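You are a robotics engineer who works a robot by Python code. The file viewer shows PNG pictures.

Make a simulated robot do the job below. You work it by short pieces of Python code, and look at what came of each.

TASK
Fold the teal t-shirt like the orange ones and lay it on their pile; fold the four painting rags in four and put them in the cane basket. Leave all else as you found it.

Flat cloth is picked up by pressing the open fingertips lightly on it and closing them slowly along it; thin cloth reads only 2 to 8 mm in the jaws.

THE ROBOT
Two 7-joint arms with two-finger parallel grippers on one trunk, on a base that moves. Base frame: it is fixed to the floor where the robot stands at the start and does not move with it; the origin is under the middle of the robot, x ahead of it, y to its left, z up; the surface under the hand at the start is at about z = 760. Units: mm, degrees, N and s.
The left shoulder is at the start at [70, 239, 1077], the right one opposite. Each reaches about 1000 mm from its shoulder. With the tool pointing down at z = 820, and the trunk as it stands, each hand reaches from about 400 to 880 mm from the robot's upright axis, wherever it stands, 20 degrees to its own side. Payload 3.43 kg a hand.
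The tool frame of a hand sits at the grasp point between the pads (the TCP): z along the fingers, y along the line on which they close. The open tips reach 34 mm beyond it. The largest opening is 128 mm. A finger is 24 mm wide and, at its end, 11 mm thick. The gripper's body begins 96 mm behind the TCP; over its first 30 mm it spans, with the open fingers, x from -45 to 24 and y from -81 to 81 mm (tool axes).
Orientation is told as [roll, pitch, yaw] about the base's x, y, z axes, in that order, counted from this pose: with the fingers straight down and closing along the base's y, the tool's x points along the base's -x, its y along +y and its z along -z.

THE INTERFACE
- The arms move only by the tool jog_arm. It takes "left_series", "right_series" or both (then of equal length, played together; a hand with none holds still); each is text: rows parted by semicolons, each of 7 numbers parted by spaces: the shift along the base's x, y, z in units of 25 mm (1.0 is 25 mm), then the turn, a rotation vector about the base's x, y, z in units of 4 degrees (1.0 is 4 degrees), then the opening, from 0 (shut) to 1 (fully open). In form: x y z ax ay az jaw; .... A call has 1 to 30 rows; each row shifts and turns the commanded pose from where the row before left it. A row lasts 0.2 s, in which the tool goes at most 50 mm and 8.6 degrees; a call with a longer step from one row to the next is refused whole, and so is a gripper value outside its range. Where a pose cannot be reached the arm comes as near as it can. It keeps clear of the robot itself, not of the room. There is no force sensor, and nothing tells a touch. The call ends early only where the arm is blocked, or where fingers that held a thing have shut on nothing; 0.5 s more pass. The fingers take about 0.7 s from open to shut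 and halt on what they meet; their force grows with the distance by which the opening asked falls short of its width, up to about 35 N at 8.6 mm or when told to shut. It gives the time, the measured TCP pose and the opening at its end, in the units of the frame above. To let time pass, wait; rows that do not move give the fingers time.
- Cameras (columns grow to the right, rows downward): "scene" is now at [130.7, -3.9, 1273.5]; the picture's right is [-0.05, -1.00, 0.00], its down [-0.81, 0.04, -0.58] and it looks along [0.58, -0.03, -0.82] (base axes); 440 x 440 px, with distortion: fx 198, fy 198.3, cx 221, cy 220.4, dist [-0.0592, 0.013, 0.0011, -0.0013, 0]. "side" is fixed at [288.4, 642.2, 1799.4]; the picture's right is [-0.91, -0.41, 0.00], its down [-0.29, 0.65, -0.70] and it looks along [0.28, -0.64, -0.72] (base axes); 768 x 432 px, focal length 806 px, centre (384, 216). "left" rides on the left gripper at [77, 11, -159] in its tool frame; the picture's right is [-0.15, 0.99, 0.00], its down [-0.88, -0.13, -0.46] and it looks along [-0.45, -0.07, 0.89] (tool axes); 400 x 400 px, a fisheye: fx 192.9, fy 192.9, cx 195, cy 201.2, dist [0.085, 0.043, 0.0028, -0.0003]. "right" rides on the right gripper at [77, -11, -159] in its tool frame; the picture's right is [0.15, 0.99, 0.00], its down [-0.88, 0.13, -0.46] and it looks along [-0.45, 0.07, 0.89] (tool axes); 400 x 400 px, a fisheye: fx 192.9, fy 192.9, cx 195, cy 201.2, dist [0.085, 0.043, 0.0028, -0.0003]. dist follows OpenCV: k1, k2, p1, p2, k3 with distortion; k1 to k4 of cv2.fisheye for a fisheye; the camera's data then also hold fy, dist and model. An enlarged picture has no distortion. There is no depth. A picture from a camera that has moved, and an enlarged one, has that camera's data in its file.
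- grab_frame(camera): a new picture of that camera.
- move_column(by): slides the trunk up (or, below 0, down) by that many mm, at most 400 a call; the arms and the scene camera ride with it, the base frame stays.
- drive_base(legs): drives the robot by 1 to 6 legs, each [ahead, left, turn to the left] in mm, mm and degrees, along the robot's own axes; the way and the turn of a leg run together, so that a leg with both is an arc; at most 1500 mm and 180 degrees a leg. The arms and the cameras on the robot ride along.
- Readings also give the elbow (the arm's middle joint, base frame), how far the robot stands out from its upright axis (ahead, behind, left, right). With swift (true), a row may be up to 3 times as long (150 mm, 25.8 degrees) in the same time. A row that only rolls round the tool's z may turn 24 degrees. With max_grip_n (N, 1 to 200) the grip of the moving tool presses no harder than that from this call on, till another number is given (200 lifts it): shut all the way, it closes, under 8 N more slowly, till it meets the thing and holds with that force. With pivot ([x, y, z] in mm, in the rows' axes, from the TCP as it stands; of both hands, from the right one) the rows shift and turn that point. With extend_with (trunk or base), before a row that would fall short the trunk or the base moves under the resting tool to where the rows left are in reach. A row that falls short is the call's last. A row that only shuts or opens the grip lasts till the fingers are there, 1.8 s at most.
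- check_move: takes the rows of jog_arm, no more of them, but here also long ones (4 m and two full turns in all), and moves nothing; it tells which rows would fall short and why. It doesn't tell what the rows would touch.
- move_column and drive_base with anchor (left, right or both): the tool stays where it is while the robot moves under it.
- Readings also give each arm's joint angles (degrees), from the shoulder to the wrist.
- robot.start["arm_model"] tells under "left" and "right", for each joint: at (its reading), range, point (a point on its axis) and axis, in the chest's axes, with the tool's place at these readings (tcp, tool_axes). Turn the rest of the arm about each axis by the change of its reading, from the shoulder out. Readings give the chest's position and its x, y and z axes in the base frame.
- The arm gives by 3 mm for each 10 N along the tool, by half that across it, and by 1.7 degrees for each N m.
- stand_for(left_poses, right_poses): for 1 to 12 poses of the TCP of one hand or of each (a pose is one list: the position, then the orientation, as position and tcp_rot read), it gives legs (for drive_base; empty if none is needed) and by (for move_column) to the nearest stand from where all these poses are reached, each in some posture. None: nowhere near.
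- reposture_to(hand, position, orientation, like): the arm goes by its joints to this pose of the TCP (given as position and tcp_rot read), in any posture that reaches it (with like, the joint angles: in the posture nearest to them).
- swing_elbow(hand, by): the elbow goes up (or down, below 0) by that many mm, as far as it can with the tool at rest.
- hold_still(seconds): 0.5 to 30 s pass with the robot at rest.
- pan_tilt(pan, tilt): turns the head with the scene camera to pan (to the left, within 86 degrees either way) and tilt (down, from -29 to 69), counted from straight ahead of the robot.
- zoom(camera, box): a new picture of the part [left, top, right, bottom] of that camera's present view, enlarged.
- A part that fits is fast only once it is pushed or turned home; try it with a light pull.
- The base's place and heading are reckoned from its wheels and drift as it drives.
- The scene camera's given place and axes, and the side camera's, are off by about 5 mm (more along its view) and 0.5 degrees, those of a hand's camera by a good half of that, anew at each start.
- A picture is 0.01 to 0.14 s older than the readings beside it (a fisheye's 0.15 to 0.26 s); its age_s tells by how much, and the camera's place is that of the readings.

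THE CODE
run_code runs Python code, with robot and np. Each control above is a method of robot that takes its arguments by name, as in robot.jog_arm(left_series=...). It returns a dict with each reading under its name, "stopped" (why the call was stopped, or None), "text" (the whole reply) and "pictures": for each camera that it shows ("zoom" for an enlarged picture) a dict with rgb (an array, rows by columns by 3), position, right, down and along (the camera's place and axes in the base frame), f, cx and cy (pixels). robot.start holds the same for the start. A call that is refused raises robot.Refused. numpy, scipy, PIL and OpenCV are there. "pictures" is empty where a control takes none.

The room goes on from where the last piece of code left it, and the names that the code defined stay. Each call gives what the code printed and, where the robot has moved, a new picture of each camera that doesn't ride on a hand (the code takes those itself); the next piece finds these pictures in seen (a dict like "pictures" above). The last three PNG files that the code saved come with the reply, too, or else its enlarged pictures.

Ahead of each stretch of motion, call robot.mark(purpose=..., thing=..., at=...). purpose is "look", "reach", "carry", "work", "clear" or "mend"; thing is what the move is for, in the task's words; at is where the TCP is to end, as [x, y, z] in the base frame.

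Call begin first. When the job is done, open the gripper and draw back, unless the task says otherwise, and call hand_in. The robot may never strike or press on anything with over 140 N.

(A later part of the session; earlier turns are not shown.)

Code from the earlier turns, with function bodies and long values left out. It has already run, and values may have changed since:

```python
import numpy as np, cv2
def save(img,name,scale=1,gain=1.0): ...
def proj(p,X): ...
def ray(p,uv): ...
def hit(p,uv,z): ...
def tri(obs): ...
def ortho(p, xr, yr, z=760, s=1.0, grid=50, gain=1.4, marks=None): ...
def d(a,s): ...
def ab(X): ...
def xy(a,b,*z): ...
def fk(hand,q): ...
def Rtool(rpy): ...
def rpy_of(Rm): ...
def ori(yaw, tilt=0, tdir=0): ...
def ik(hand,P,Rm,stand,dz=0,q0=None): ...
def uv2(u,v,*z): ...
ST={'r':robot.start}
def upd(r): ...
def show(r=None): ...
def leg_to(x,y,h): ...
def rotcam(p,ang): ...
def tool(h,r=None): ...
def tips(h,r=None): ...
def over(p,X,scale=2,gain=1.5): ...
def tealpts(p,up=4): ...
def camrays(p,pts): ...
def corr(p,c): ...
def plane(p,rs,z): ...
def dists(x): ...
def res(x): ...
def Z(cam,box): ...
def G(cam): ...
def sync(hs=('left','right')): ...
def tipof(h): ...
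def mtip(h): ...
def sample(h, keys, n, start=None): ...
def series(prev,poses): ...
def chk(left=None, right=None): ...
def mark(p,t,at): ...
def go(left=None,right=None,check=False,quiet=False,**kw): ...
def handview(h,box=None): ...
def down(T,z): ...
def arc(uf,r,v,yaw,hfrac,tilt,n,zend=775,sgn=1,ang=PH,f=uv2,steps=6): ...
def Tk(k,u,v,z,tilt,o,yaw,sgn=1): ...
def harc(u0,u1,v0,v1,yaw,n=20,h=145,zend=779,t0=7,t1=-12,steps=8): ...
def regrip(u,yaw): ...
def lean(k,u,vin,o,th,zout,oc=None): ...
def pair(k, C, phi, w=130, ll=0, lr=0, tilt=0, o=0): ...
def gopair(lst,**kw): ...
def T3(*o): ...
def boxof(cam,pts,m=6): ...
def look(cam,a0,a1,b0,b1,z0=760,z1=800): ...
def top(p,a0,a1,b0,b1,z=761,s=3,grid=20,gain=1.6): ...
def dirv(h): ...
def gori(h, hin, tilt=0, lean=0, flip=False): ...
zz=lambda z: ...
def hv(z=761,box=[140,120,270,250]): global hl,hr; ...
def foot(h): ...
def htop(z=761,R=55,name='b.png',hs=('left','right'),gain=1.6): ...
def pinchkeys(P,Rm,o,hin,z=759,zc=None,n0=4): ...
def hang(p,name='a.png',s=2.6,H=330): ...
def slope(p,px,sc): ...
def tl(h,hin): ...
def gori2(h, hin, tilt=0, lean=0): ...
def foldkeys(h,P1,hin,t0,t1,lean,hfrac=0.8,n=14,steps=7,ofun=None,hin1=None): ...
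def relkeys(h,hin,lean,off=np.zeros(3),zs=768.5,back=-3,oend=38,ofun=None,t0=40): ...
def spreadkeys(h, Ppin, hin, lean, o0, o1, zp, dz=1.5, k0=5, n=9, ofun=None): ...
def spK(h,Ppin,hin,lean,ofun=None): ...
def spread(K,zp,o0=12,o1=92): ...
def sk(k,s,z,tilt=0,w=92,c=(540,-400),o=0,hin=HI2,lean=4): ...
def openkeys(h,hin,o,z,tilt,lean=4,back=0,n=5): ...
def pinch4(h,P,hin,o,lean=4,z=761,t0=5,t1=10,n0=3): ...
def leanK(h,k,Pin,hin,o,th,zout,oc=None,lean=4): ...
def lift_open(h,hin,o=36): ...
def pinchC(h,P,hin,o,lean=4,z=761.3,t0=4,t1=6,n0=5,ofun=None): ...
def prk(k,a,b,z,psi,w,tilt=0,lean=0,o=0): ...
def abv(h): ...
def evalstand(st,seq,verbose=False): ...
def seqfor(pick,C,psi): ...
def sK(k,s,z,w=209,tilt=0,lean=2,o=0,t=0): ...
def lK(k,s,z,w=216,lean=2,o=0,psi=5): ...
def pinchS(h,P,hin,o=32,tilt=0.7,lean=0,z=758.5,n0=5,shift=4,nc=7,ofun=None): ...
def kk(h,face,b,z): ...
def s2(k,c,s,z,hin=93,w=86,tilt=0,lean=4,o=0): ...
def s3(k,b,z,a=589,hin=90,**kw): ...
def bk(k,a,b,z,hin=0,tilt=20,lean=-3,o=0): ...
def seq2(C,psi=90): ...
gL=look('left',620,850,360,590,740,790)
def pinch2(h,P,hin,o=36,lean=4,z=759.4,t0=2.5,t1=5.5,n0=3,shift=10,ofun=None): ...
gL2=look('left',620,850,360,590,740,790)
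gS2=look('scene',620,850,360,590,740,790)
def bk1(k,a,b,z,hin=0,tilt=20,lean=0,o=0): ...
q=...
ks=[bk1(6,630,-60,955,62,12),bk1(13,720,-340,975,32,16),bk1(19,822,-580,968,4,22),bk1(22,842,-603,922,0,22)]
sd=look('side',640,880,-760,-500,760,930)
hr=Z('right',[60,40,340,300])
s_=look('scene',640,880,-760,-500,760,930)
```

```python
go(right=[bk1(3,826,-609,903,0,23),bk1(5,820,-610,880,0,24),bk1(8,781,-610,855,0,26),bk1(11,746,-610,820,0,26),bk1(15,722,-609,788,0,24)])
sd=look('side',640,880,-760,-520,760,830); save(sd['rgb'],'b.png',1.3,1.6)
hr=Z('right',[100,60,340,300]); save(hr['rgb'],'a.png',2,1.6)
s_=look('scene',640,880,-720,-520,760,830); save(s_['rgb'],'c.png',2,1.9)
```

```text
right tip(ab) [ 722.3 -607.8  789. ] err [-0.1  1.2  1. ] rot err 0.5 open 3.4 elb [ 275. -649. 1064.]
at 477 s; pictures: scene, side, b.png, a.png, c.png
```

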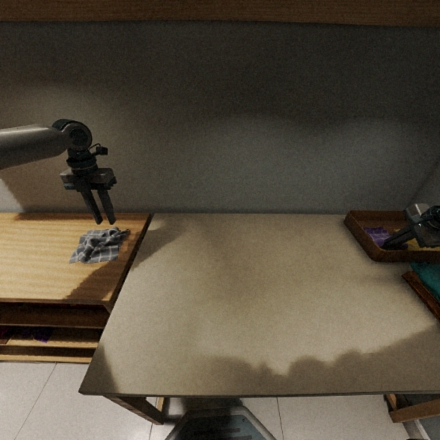

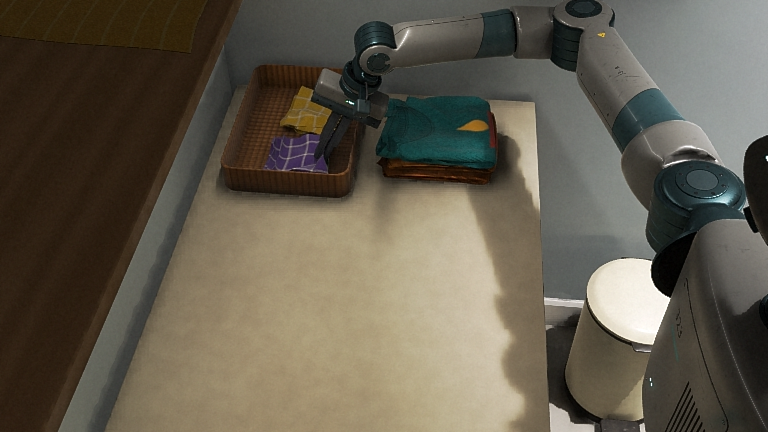

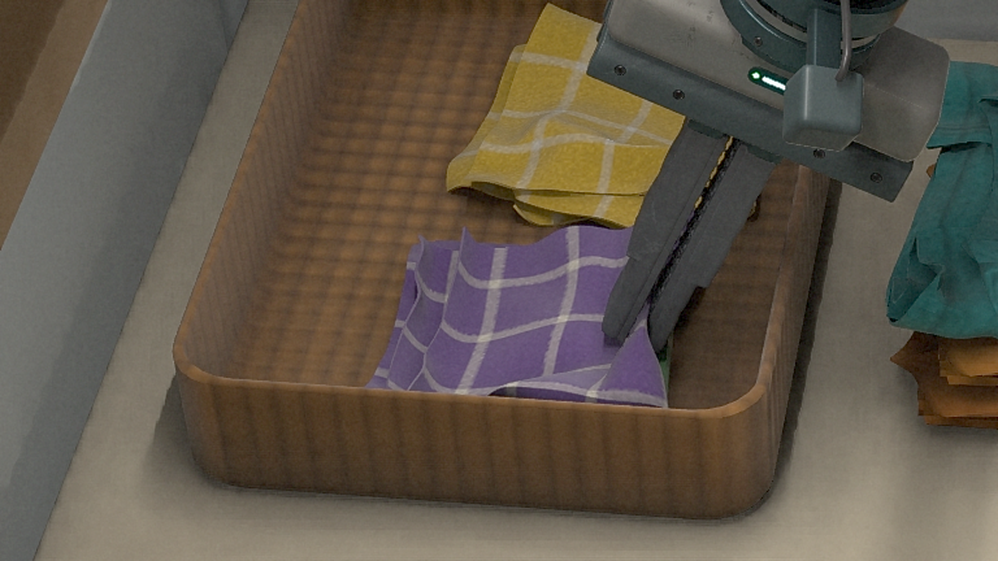

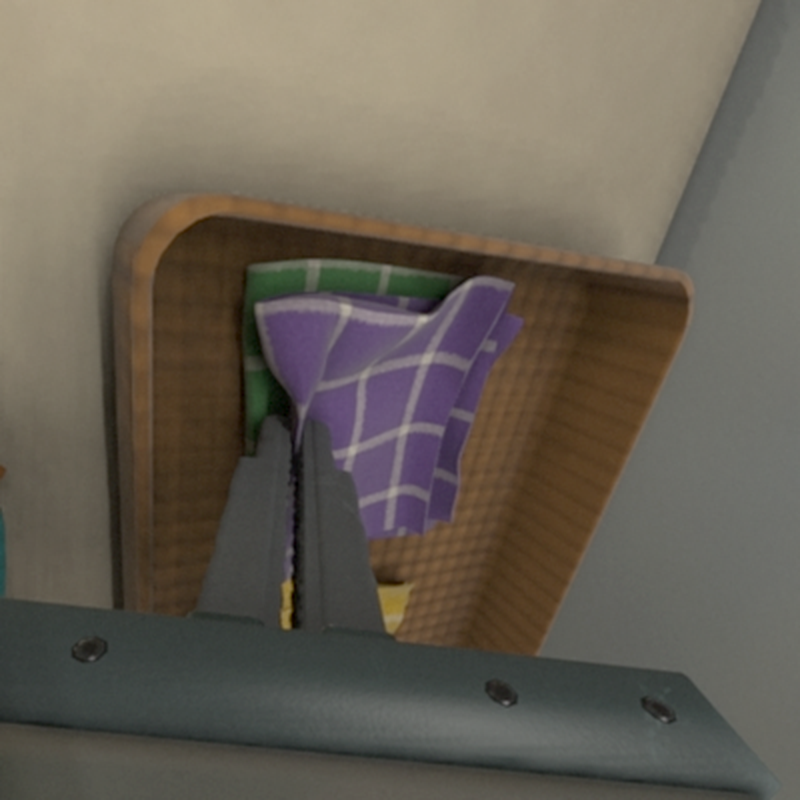

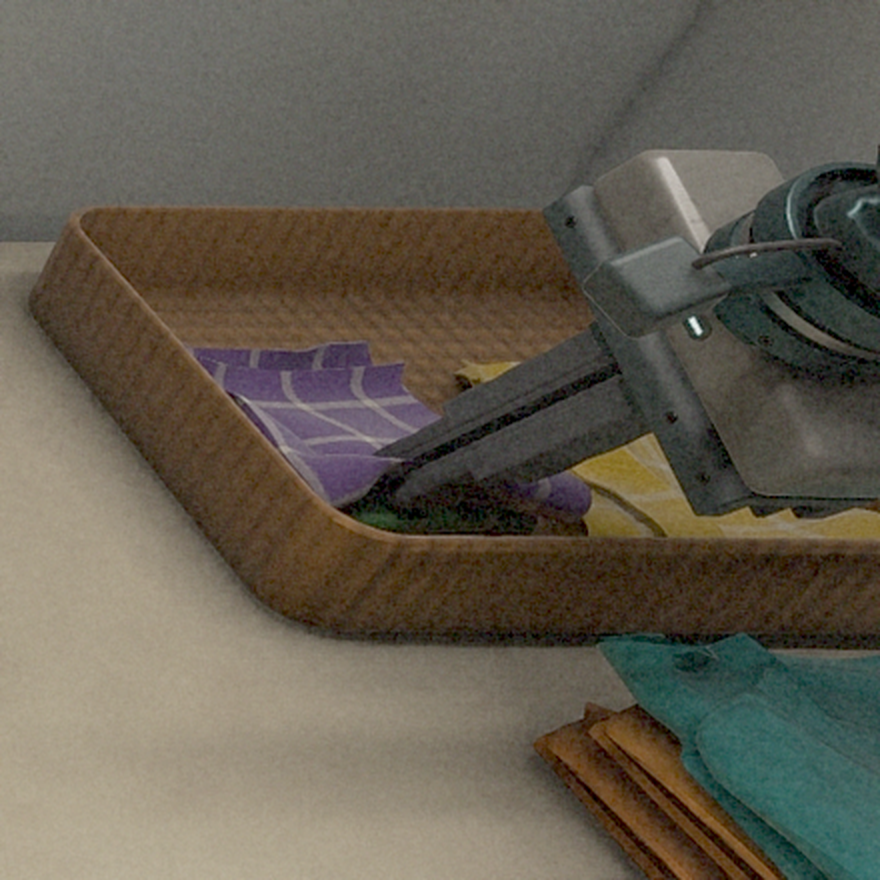

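```python
save(gL2['rgb'],'a.png',scale=2.2,gain=1.1); save(gS2['rgb'],'b.png',scale=2.2,gain=1.3); save(gL['rgb'],'c.png',scale=2.2,gain=1.1)
print(ab(gL2['position']),ab(gL['position']),ab(gS2['position']),gL2['rgb'].shape,gS2['rgb'].shape)
print(T3((gL2,(744,648),2),(gS2,(1477-800,568),2)))
print(T3((gL2,(461,731),2),(gS2,(1043-800,607),2)))
print(T3((gL2,(269,386),2),(gS2,(1218-800,318),2)))
```

```text
[ 778.8  374.1 1077.4] [ 805.5  339.4 1077.2] [ 216.6    4.7 1290.2] (400, 400, 3) (440, 440, 3)
(array([655.7, 370.8, 759.4]), array([3.4, 3.4]))
(array([631.3, 531.2, 761.2]), array([2.1, 2.1]))
(array([802.4, 555.7, 762.5]), array([1.4, 1.4]))
at 477 s; pictures: a.png, b.png, c.png
```

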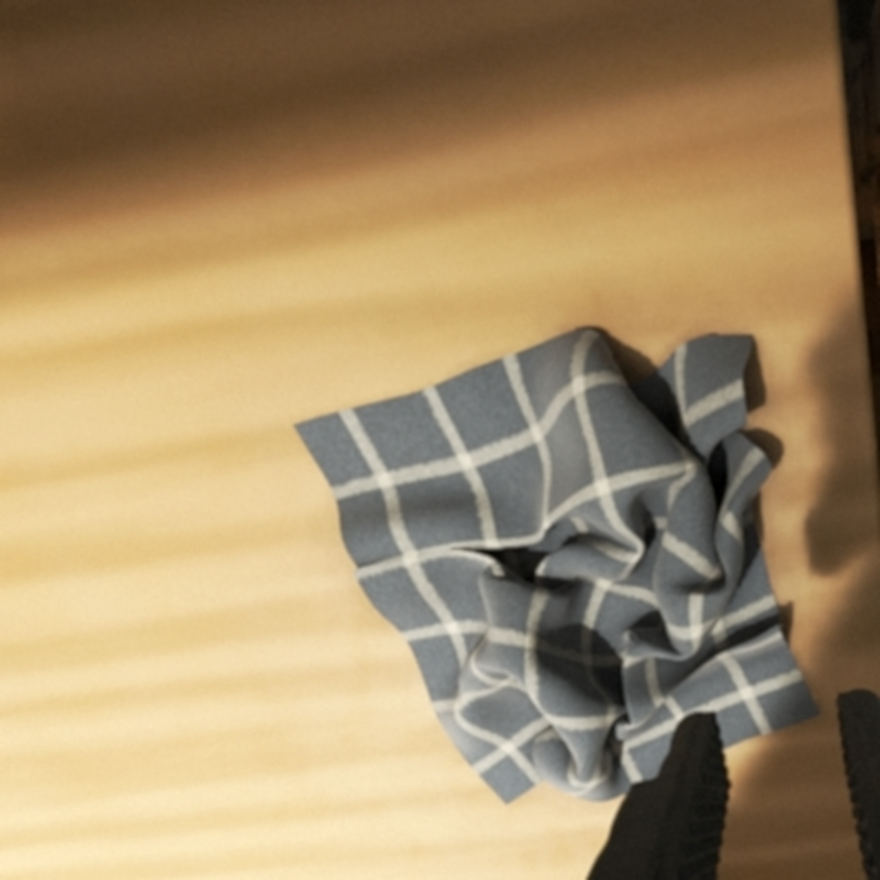

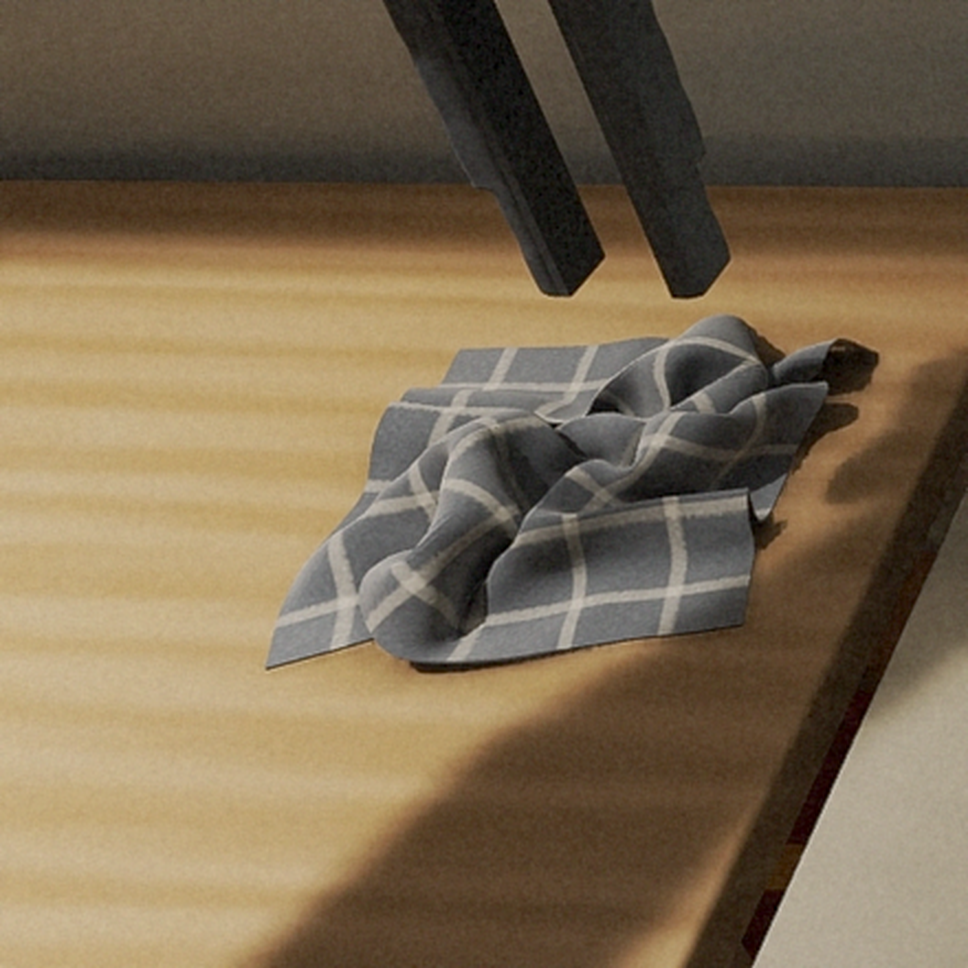

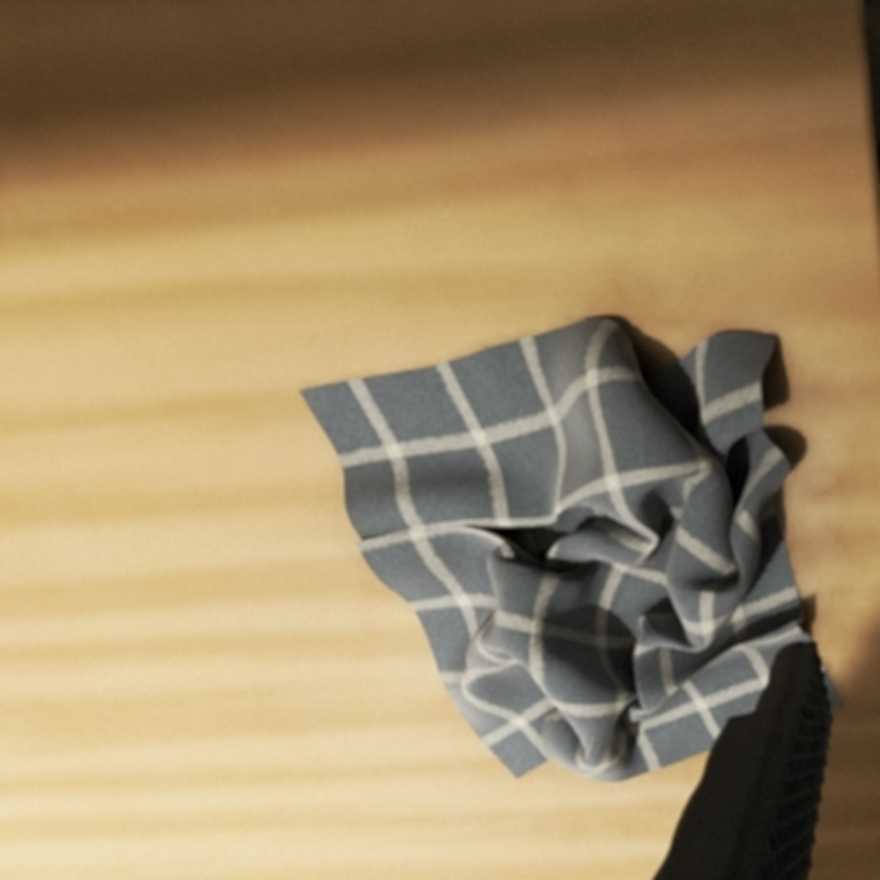

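```python
print('ridge top',T3((gL2,(780,632),2.2),(gS2,(748,492),2.2)))
print('NR',T3((gL2,(818,712),2.2),(gS2,(744,626),2.2)))
print('cross1',T3((gL2,(748,697),2.2),(gS2,(677,590),2.2)))
print('NL',T3((gL2,(507,803),2.2),(gS2,(266,668),2.2)))
print('FL',T3((gL2,(295,425),2.2),(gS2,(459,350),2.2)))
print('FL 2 left views',T3((gL2,(295,425),2.2),(gL,(301,391),2.2)))
save(np.hstack([top(gL2,610,830,350,580,z=761,s=4,grid=10,gain=1.1),top(gS2,610,830,350,580,z=761,s=4,grid=10,gain=1.3)]),'a.png')
for st in [(72,-7,4.2),(60,20,20),(45,40,25),(30,80,20),(20,110,15)]:
    B=[*xy(st[0],st[1])[:2],st[2]+18.3]; out=[]
    q=np.array([100,30,-90,100,95,-90,150.]); ql=np.array(ST['r']['left_joint angles'],float)
    for P in [xy(675,384,760),xy(670,260,770)]:
        Rm=gori2('right',0,0,0); q,e,pts=ik('right',P-34*Rm[:,2],Rm,B,0,q); out.append('R %d %s'%(e,q.round()))
    P=xy(655,505,760); Rm=gori2('left',0,0,0); ql,e,pts=ik('left',P-34*Rm[:,2],Rm,B,0,ql); out.append('L %d %s'%(e,ql.round()))
    print(st,out)
```

```text
ridge top (array([701.9, 382.3, 781.8]), array([3.2, 3.2]))
NR (array([655.8, 371.2, 758.7]), array([3.2, 3.2]))
cross1 (array([669.5, 401.7, 762.3]), array([3.5, 3.5]))
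NL (array([631.5, 531.6, 760.7]), array([1.8, 1.8]))
FL (array([802.4, 556.1, 762.4]), array([1.4, 1.4]))
FL 2 left views (array([802.2, 563.1, 752.1]), array([0.7, 0.7]))
(72, -7, 4.2) ['R 82 [ 85. -20. -90.  53.  85. -79. -12.]', 'R 0 [ 87. -17. -91.  53.  88. -88. -16.]', 'L 0 [ 100.   60. -112.   89.   96.  -77.  -66.]']
(60, 20, 20) ['R 0 [ 88. -11. -94.  45.  91. -86. -14.]', 'R 0 [ 89.  10. -94.  78.  91. -86.  -2.]', 'L 0 [  97.   32. -110.   74.  101.  -76.  -70.]']
(45, 40, 25) ['R 0 [ 88.   1. -94.  57.  91. -86.  -9.]', 'R 0 [ 90.  20. -95.  84.  90. -85.  -0.]', 'L 0 [  95.   21. -109.   65.  102.  -77.  -73.]']
(30, 80, 20) ['R 0 [ 88.  -1. -94.  56.  91. -86. -13.]', 'R 0 [ 89.  18. -94.  82.  90. -85.  -5.]', 'L 0 [  96.   25. -110.   71.  101.  -76.  -66.]']
(20, 110, 15) ['R 0 [ 88.  -5. -94.  52.  91. -86. -17.]', 'R 0 [ 89.  14. -94.  79.  91. -86. -10.]', 'L 0 [  97.   30. -110.   76.  100.  -75.  -61.]']
at 477 s; pictures: a.png
```

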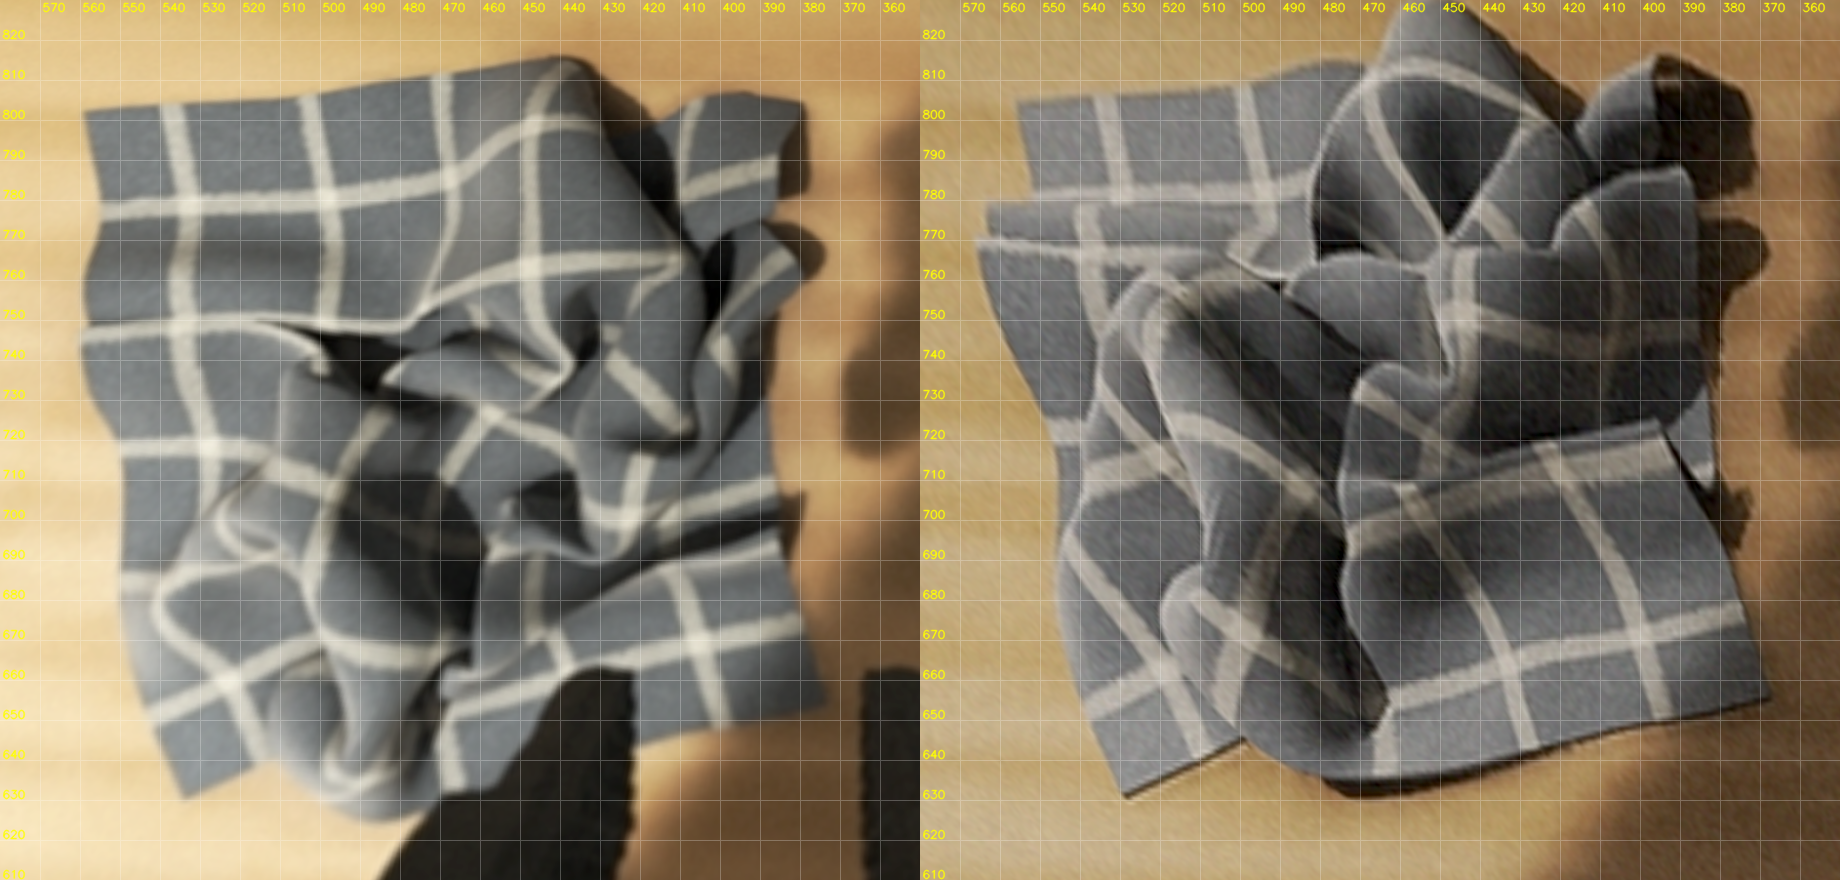

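```python
mark('clear','purple painting rag',xy(680,-380,930))
go(right=[bk1(4,709,-609,786,0,8,o=28),bk1(7,703,-609,796,0,6,o=28),bk1(10,705,-606,862,0,6,o=28),bk1(13,700,-540,915,18,4,o=28),bk1(19,680,-330,915,62,1,o=28)])
sd=look('side',640,880,-840,-520,760,830); save(sd['rgb'],'b.png',1.3,1.6)
s_=look('scene',640,880,-760,-520,760,830); save(s_['rgb'],'c.png',2,1.9)
hr=G('right'); save(hr['rgb'],'a.png',2,1.6)
```

```text
rows 20
right tip(ab) [ 680.5 -329.2  915.9] err [0.3 0.9 0.9] rot err 0.4 open 26.3 elb [ 434. -561. 1121.]
at 482 s; pictures: scene, side, b.png, c.png, a.png
```

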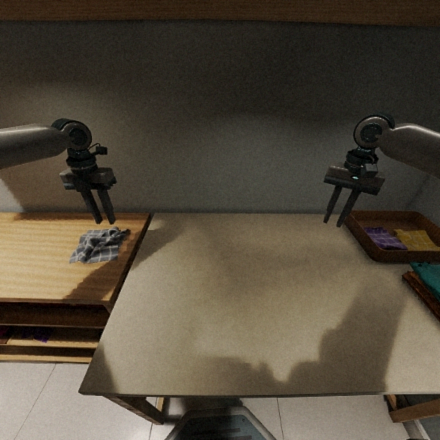

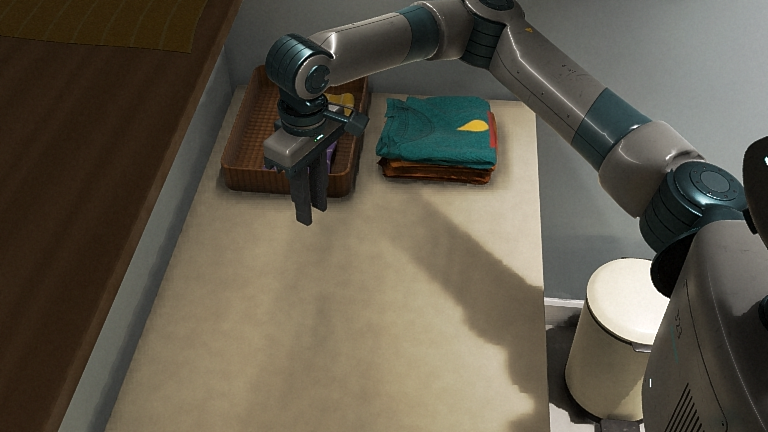

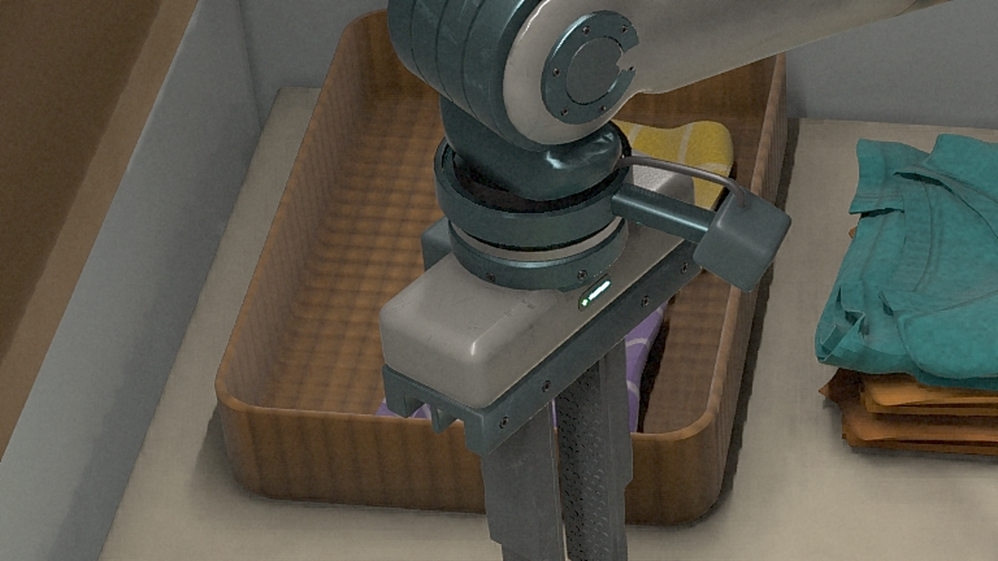

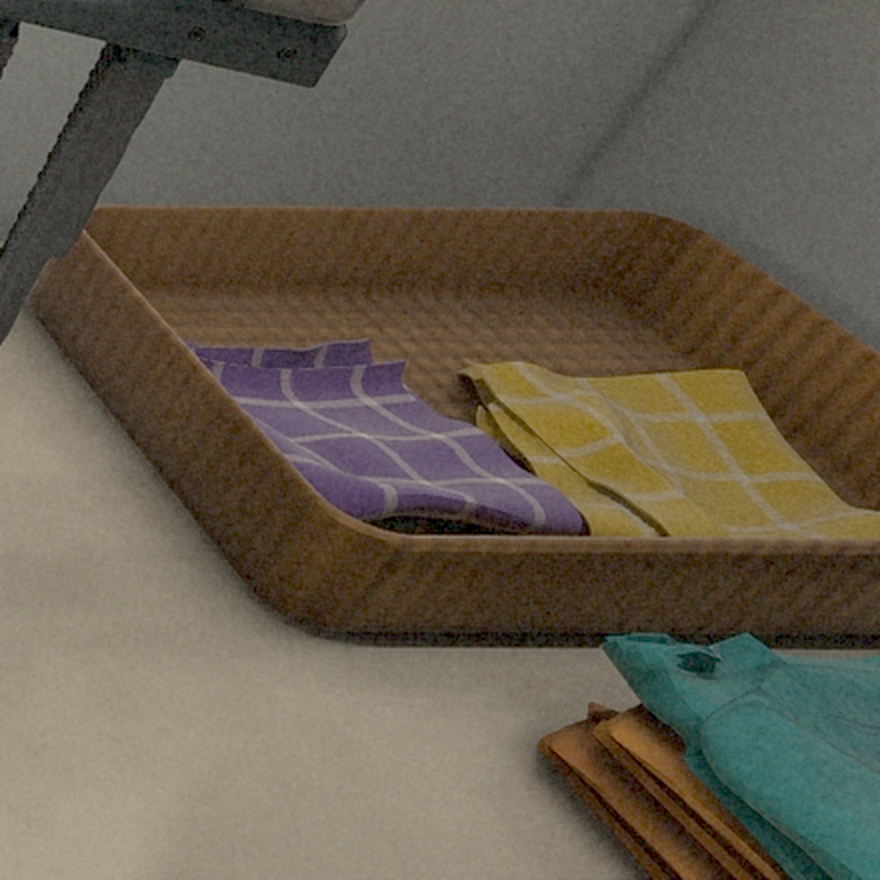

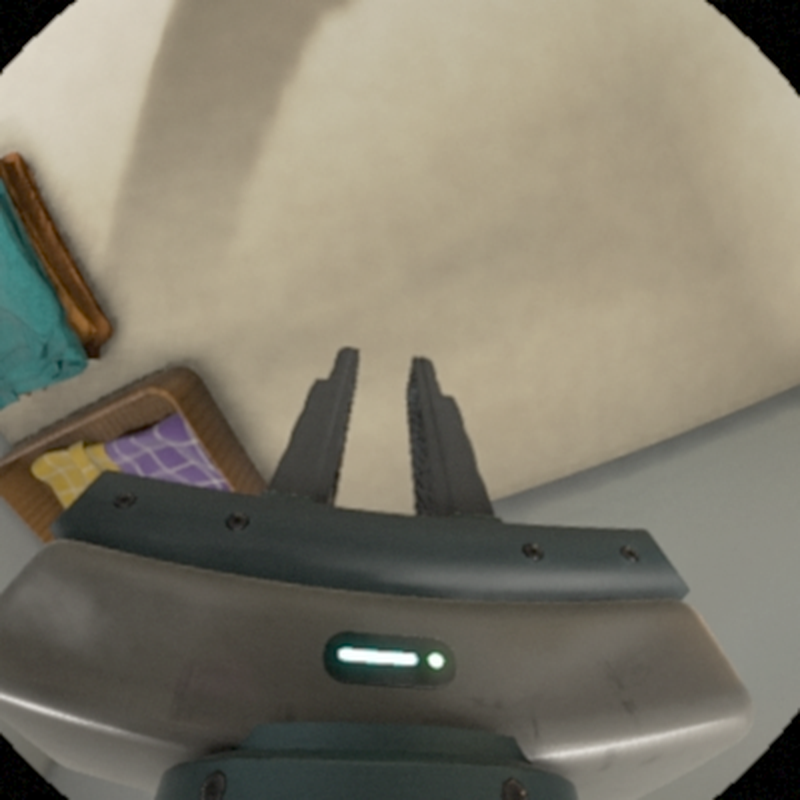

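```python
mark('reach','grey painting rag',xy(672,391,790))
r=upd(robot.drive_base(legs=[leg_to(*xy(55,25)[:2],39.3)])); sync(); show()
print(ab(mtip('left')),ab(mtip('right')))
go(right=[(8,xy(690,170,880),gori('right',138,0,0),28),(14,xy(672,350,830),gori('right',183,-0.5,0),28),(18,xy(671,390,797),gori2('right',12,0.7,0),28)],
   left=[(14,xy(600,590,860),gori('left',150,0,0),32)])
hv(762,box=[130,100,280,250]); htop(761.5,R=50,hs=('right',),gain=1.2)
```

```text
left [332.0, 723.9, 924.1] [0.0, -1.9, -144.7] open 32.9 q [107.9, 45.9, -104.8, 86.6, 103.4, -90.4, -145.2] elb(ab) [ 216.  655. 1162.]
right [728.0, 132.9, 950.2] [0.8, 0.3, 7.4] open 26.3 q [100.7, 57.3, -86.8, 101.2, 98.4, -100.0, 77.0] elb(ab) [ 565. -396. 1121.]
base [38.6, 46.4, 39.5] t 484.1 chest [44.0, 47.9, 1070.9]
[541.4 582.7 890.1] [ 732.8 -101.9  916.2]
rows 19
left tip(ab) [600.2 590.4 859.8] err [ 0.1  0.4 -0.2] rot err 0.3 open 32.9 elb [ 262.  632. 1152.]
right tip(ab) [670.9 389.9 796.1] err [-0.1 -0.2 -0.9] rot err 0.2 open 26.3 elb [ 568.   62. 1069.]
at 489 s; pictures: scene, side, a.png, b.png
```

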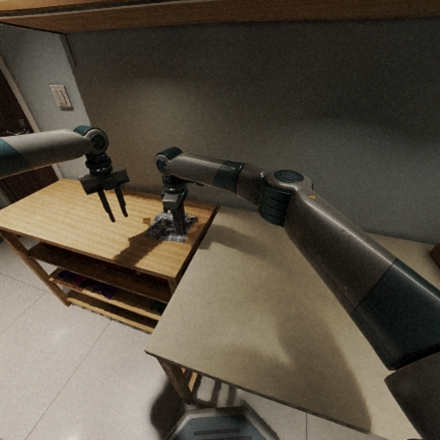

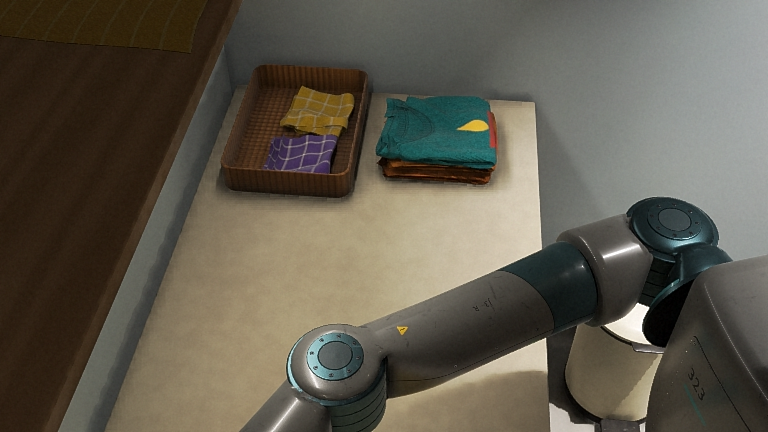

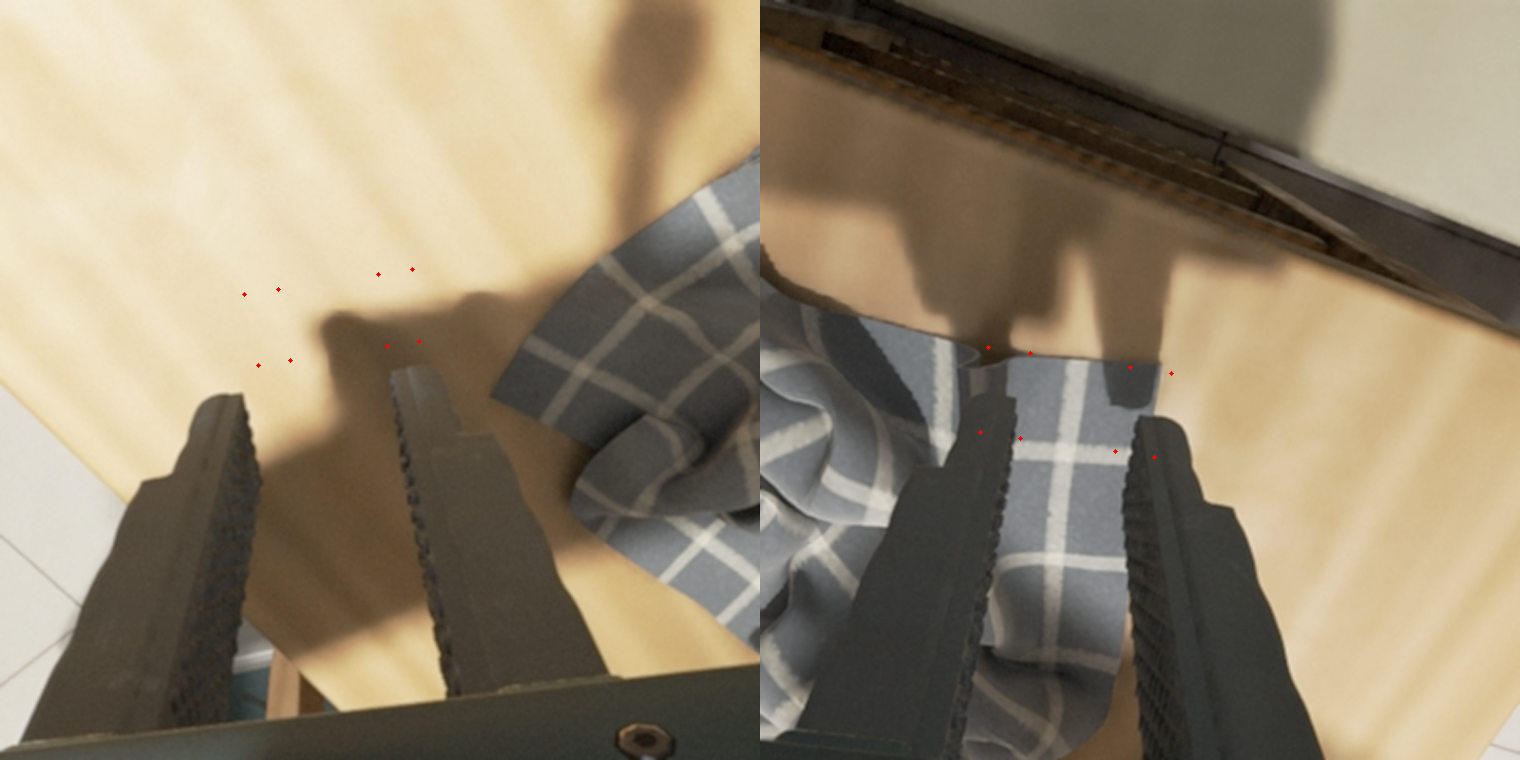

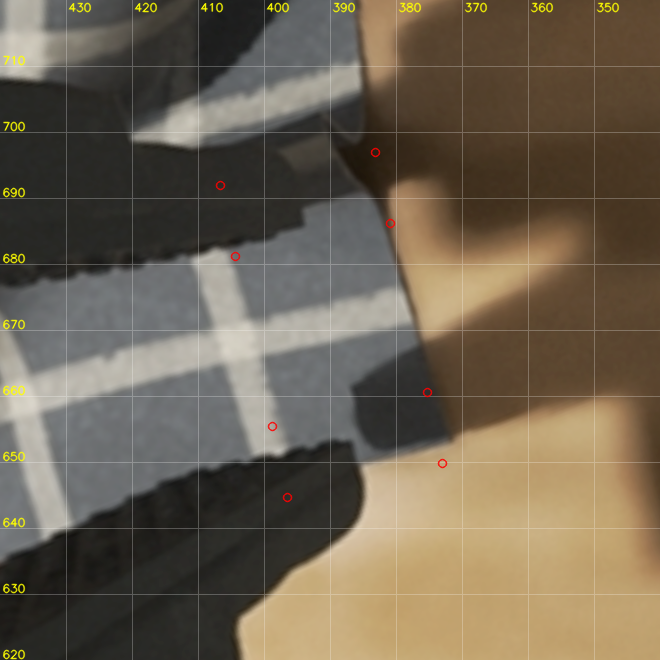

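```python
zl=look('left',615,700,360,460,755,775); zr=look('right',615,700,360,560,755,775); zl2=look('left',600,700,490,570,755,775)
save(zl['rgb'],'a.png',2.2,1.2); save(zr['rgb'],'b.png',2.2,1.2)
save(np.hstack([top(q,610,720,350,560,z=761,s=4,grid=10,gain=1.2) for q in(G('left'),zr)]),'c.png')
print(ab(zl['position']),ab(zr['position']))
```

```text
[ 645.7  650.9 1049.7] [694.6 315.2 985.8]
at 489 s; pictures: a.png, b.png, c.png
```

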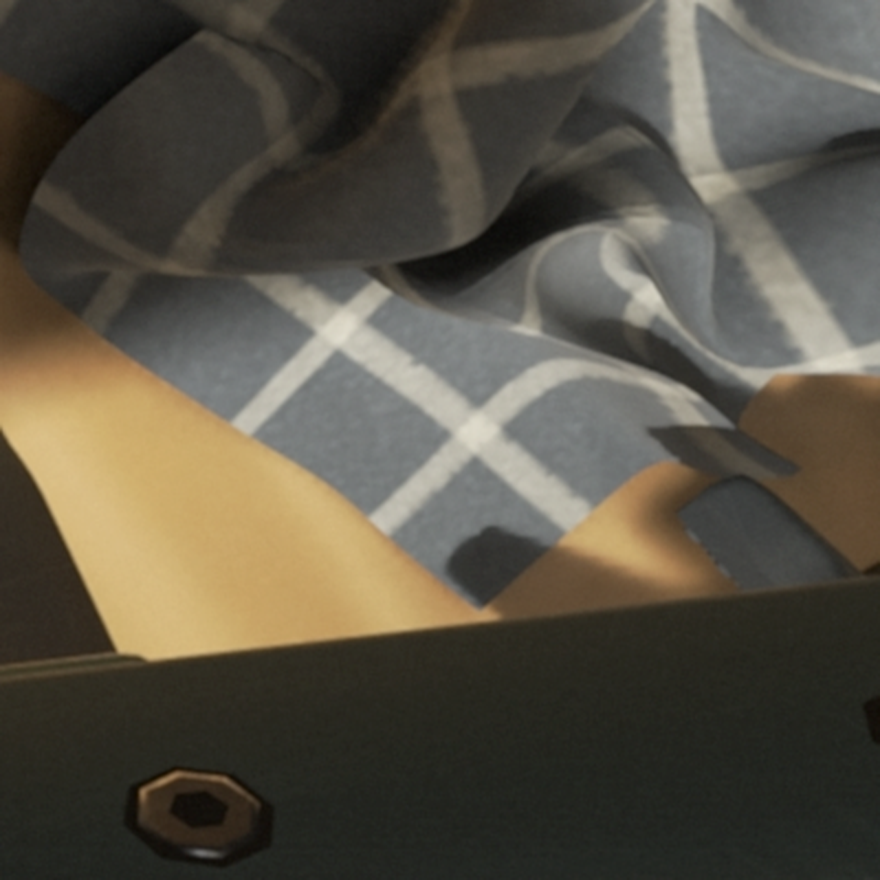

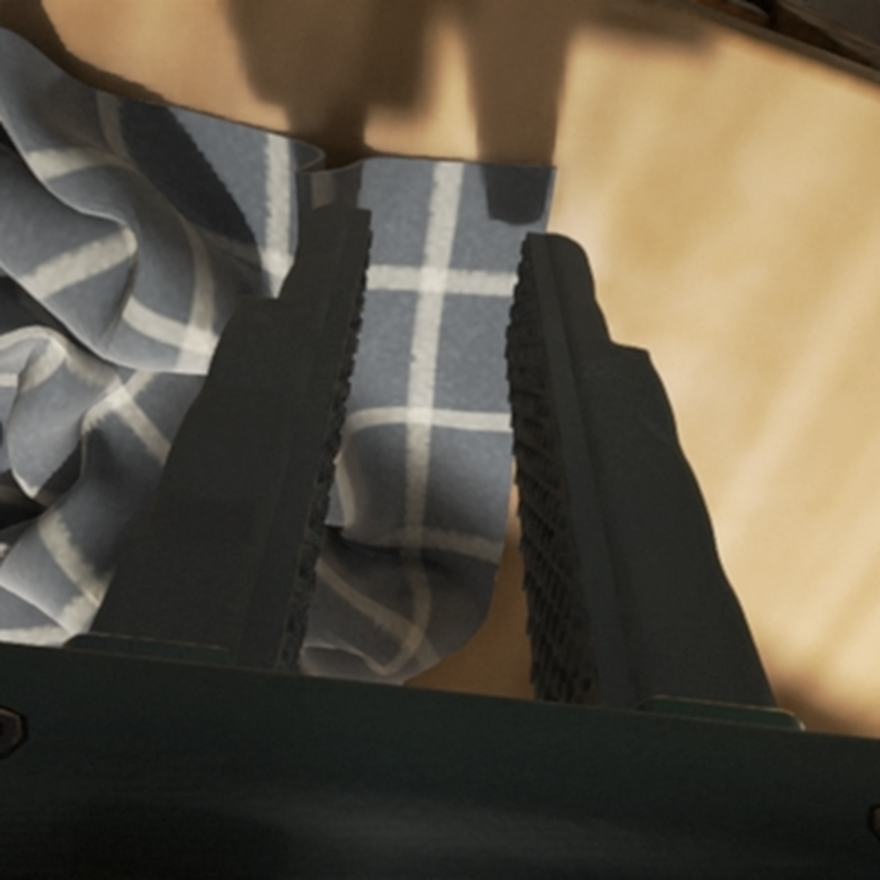

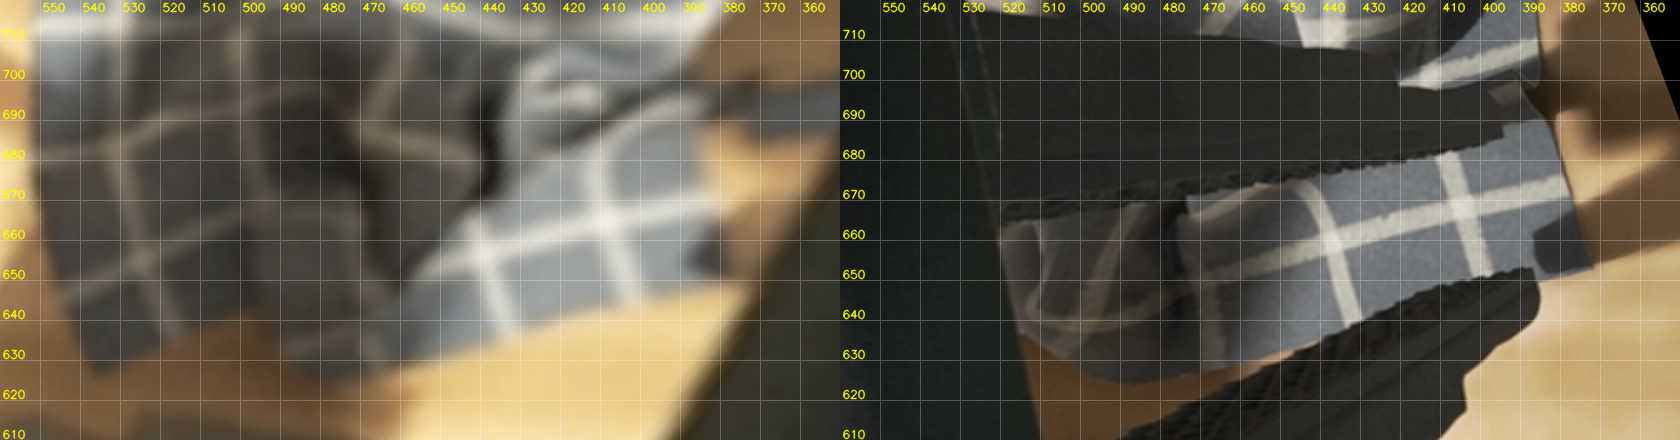

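```python
mark('reach','grey painting rag',xy(674,390,759))
P=xy(670.5,390.5,758.5); Rm=gori2('right',13,0.7,0); e=dirv(13)
r=go(right=[(3,P+zz(14),Rm,28),(6,P+zz(1),None,28),(7,P,None,28)])
hv(762,box=[150,130,250,230])
```

```text
right tip(ab) [671.2 390.4 761.5] err [0.7 0.1 3. ] rot err 0.3 open 26.4 elb [ 567.   62. 1051.]
at 491 s; pictures: scene, side, a.png
```

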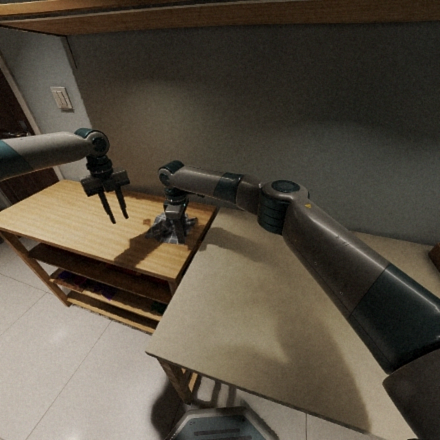

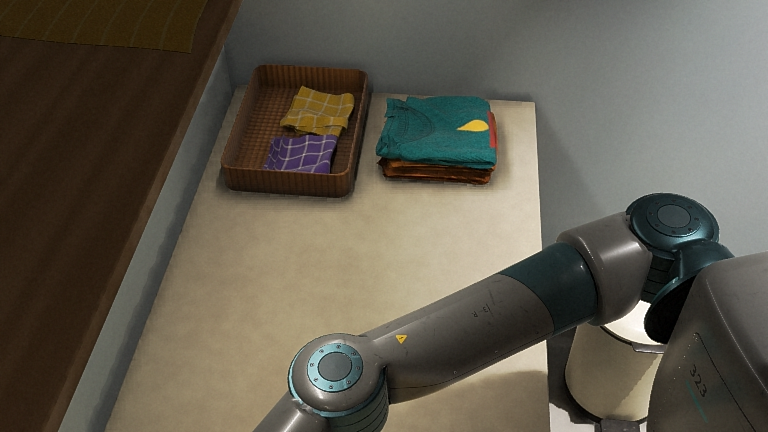

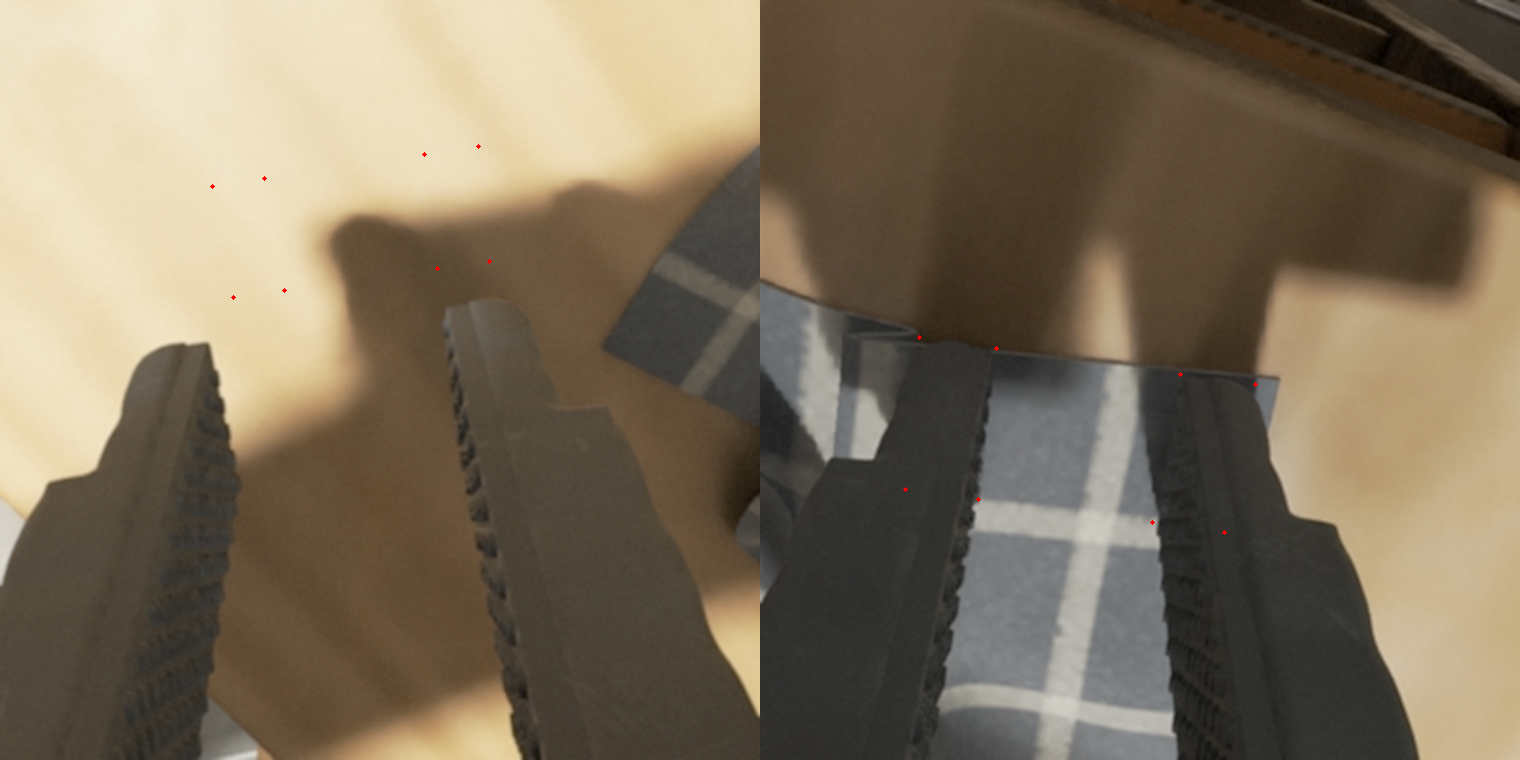

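```python
r=go(right=[(6,P+e*3,None,0),(7,None,None,0)])
hv(762,box=[150,130,250,230])
```

```text
right tip(ab) [672.8 390.8 761.1] err [-0.5 -0.5  2.6] rot err 0.2 open 1.6 elb [ 565.   65. 1051.]
at 498 s; pictures: scene, side, a.png
```

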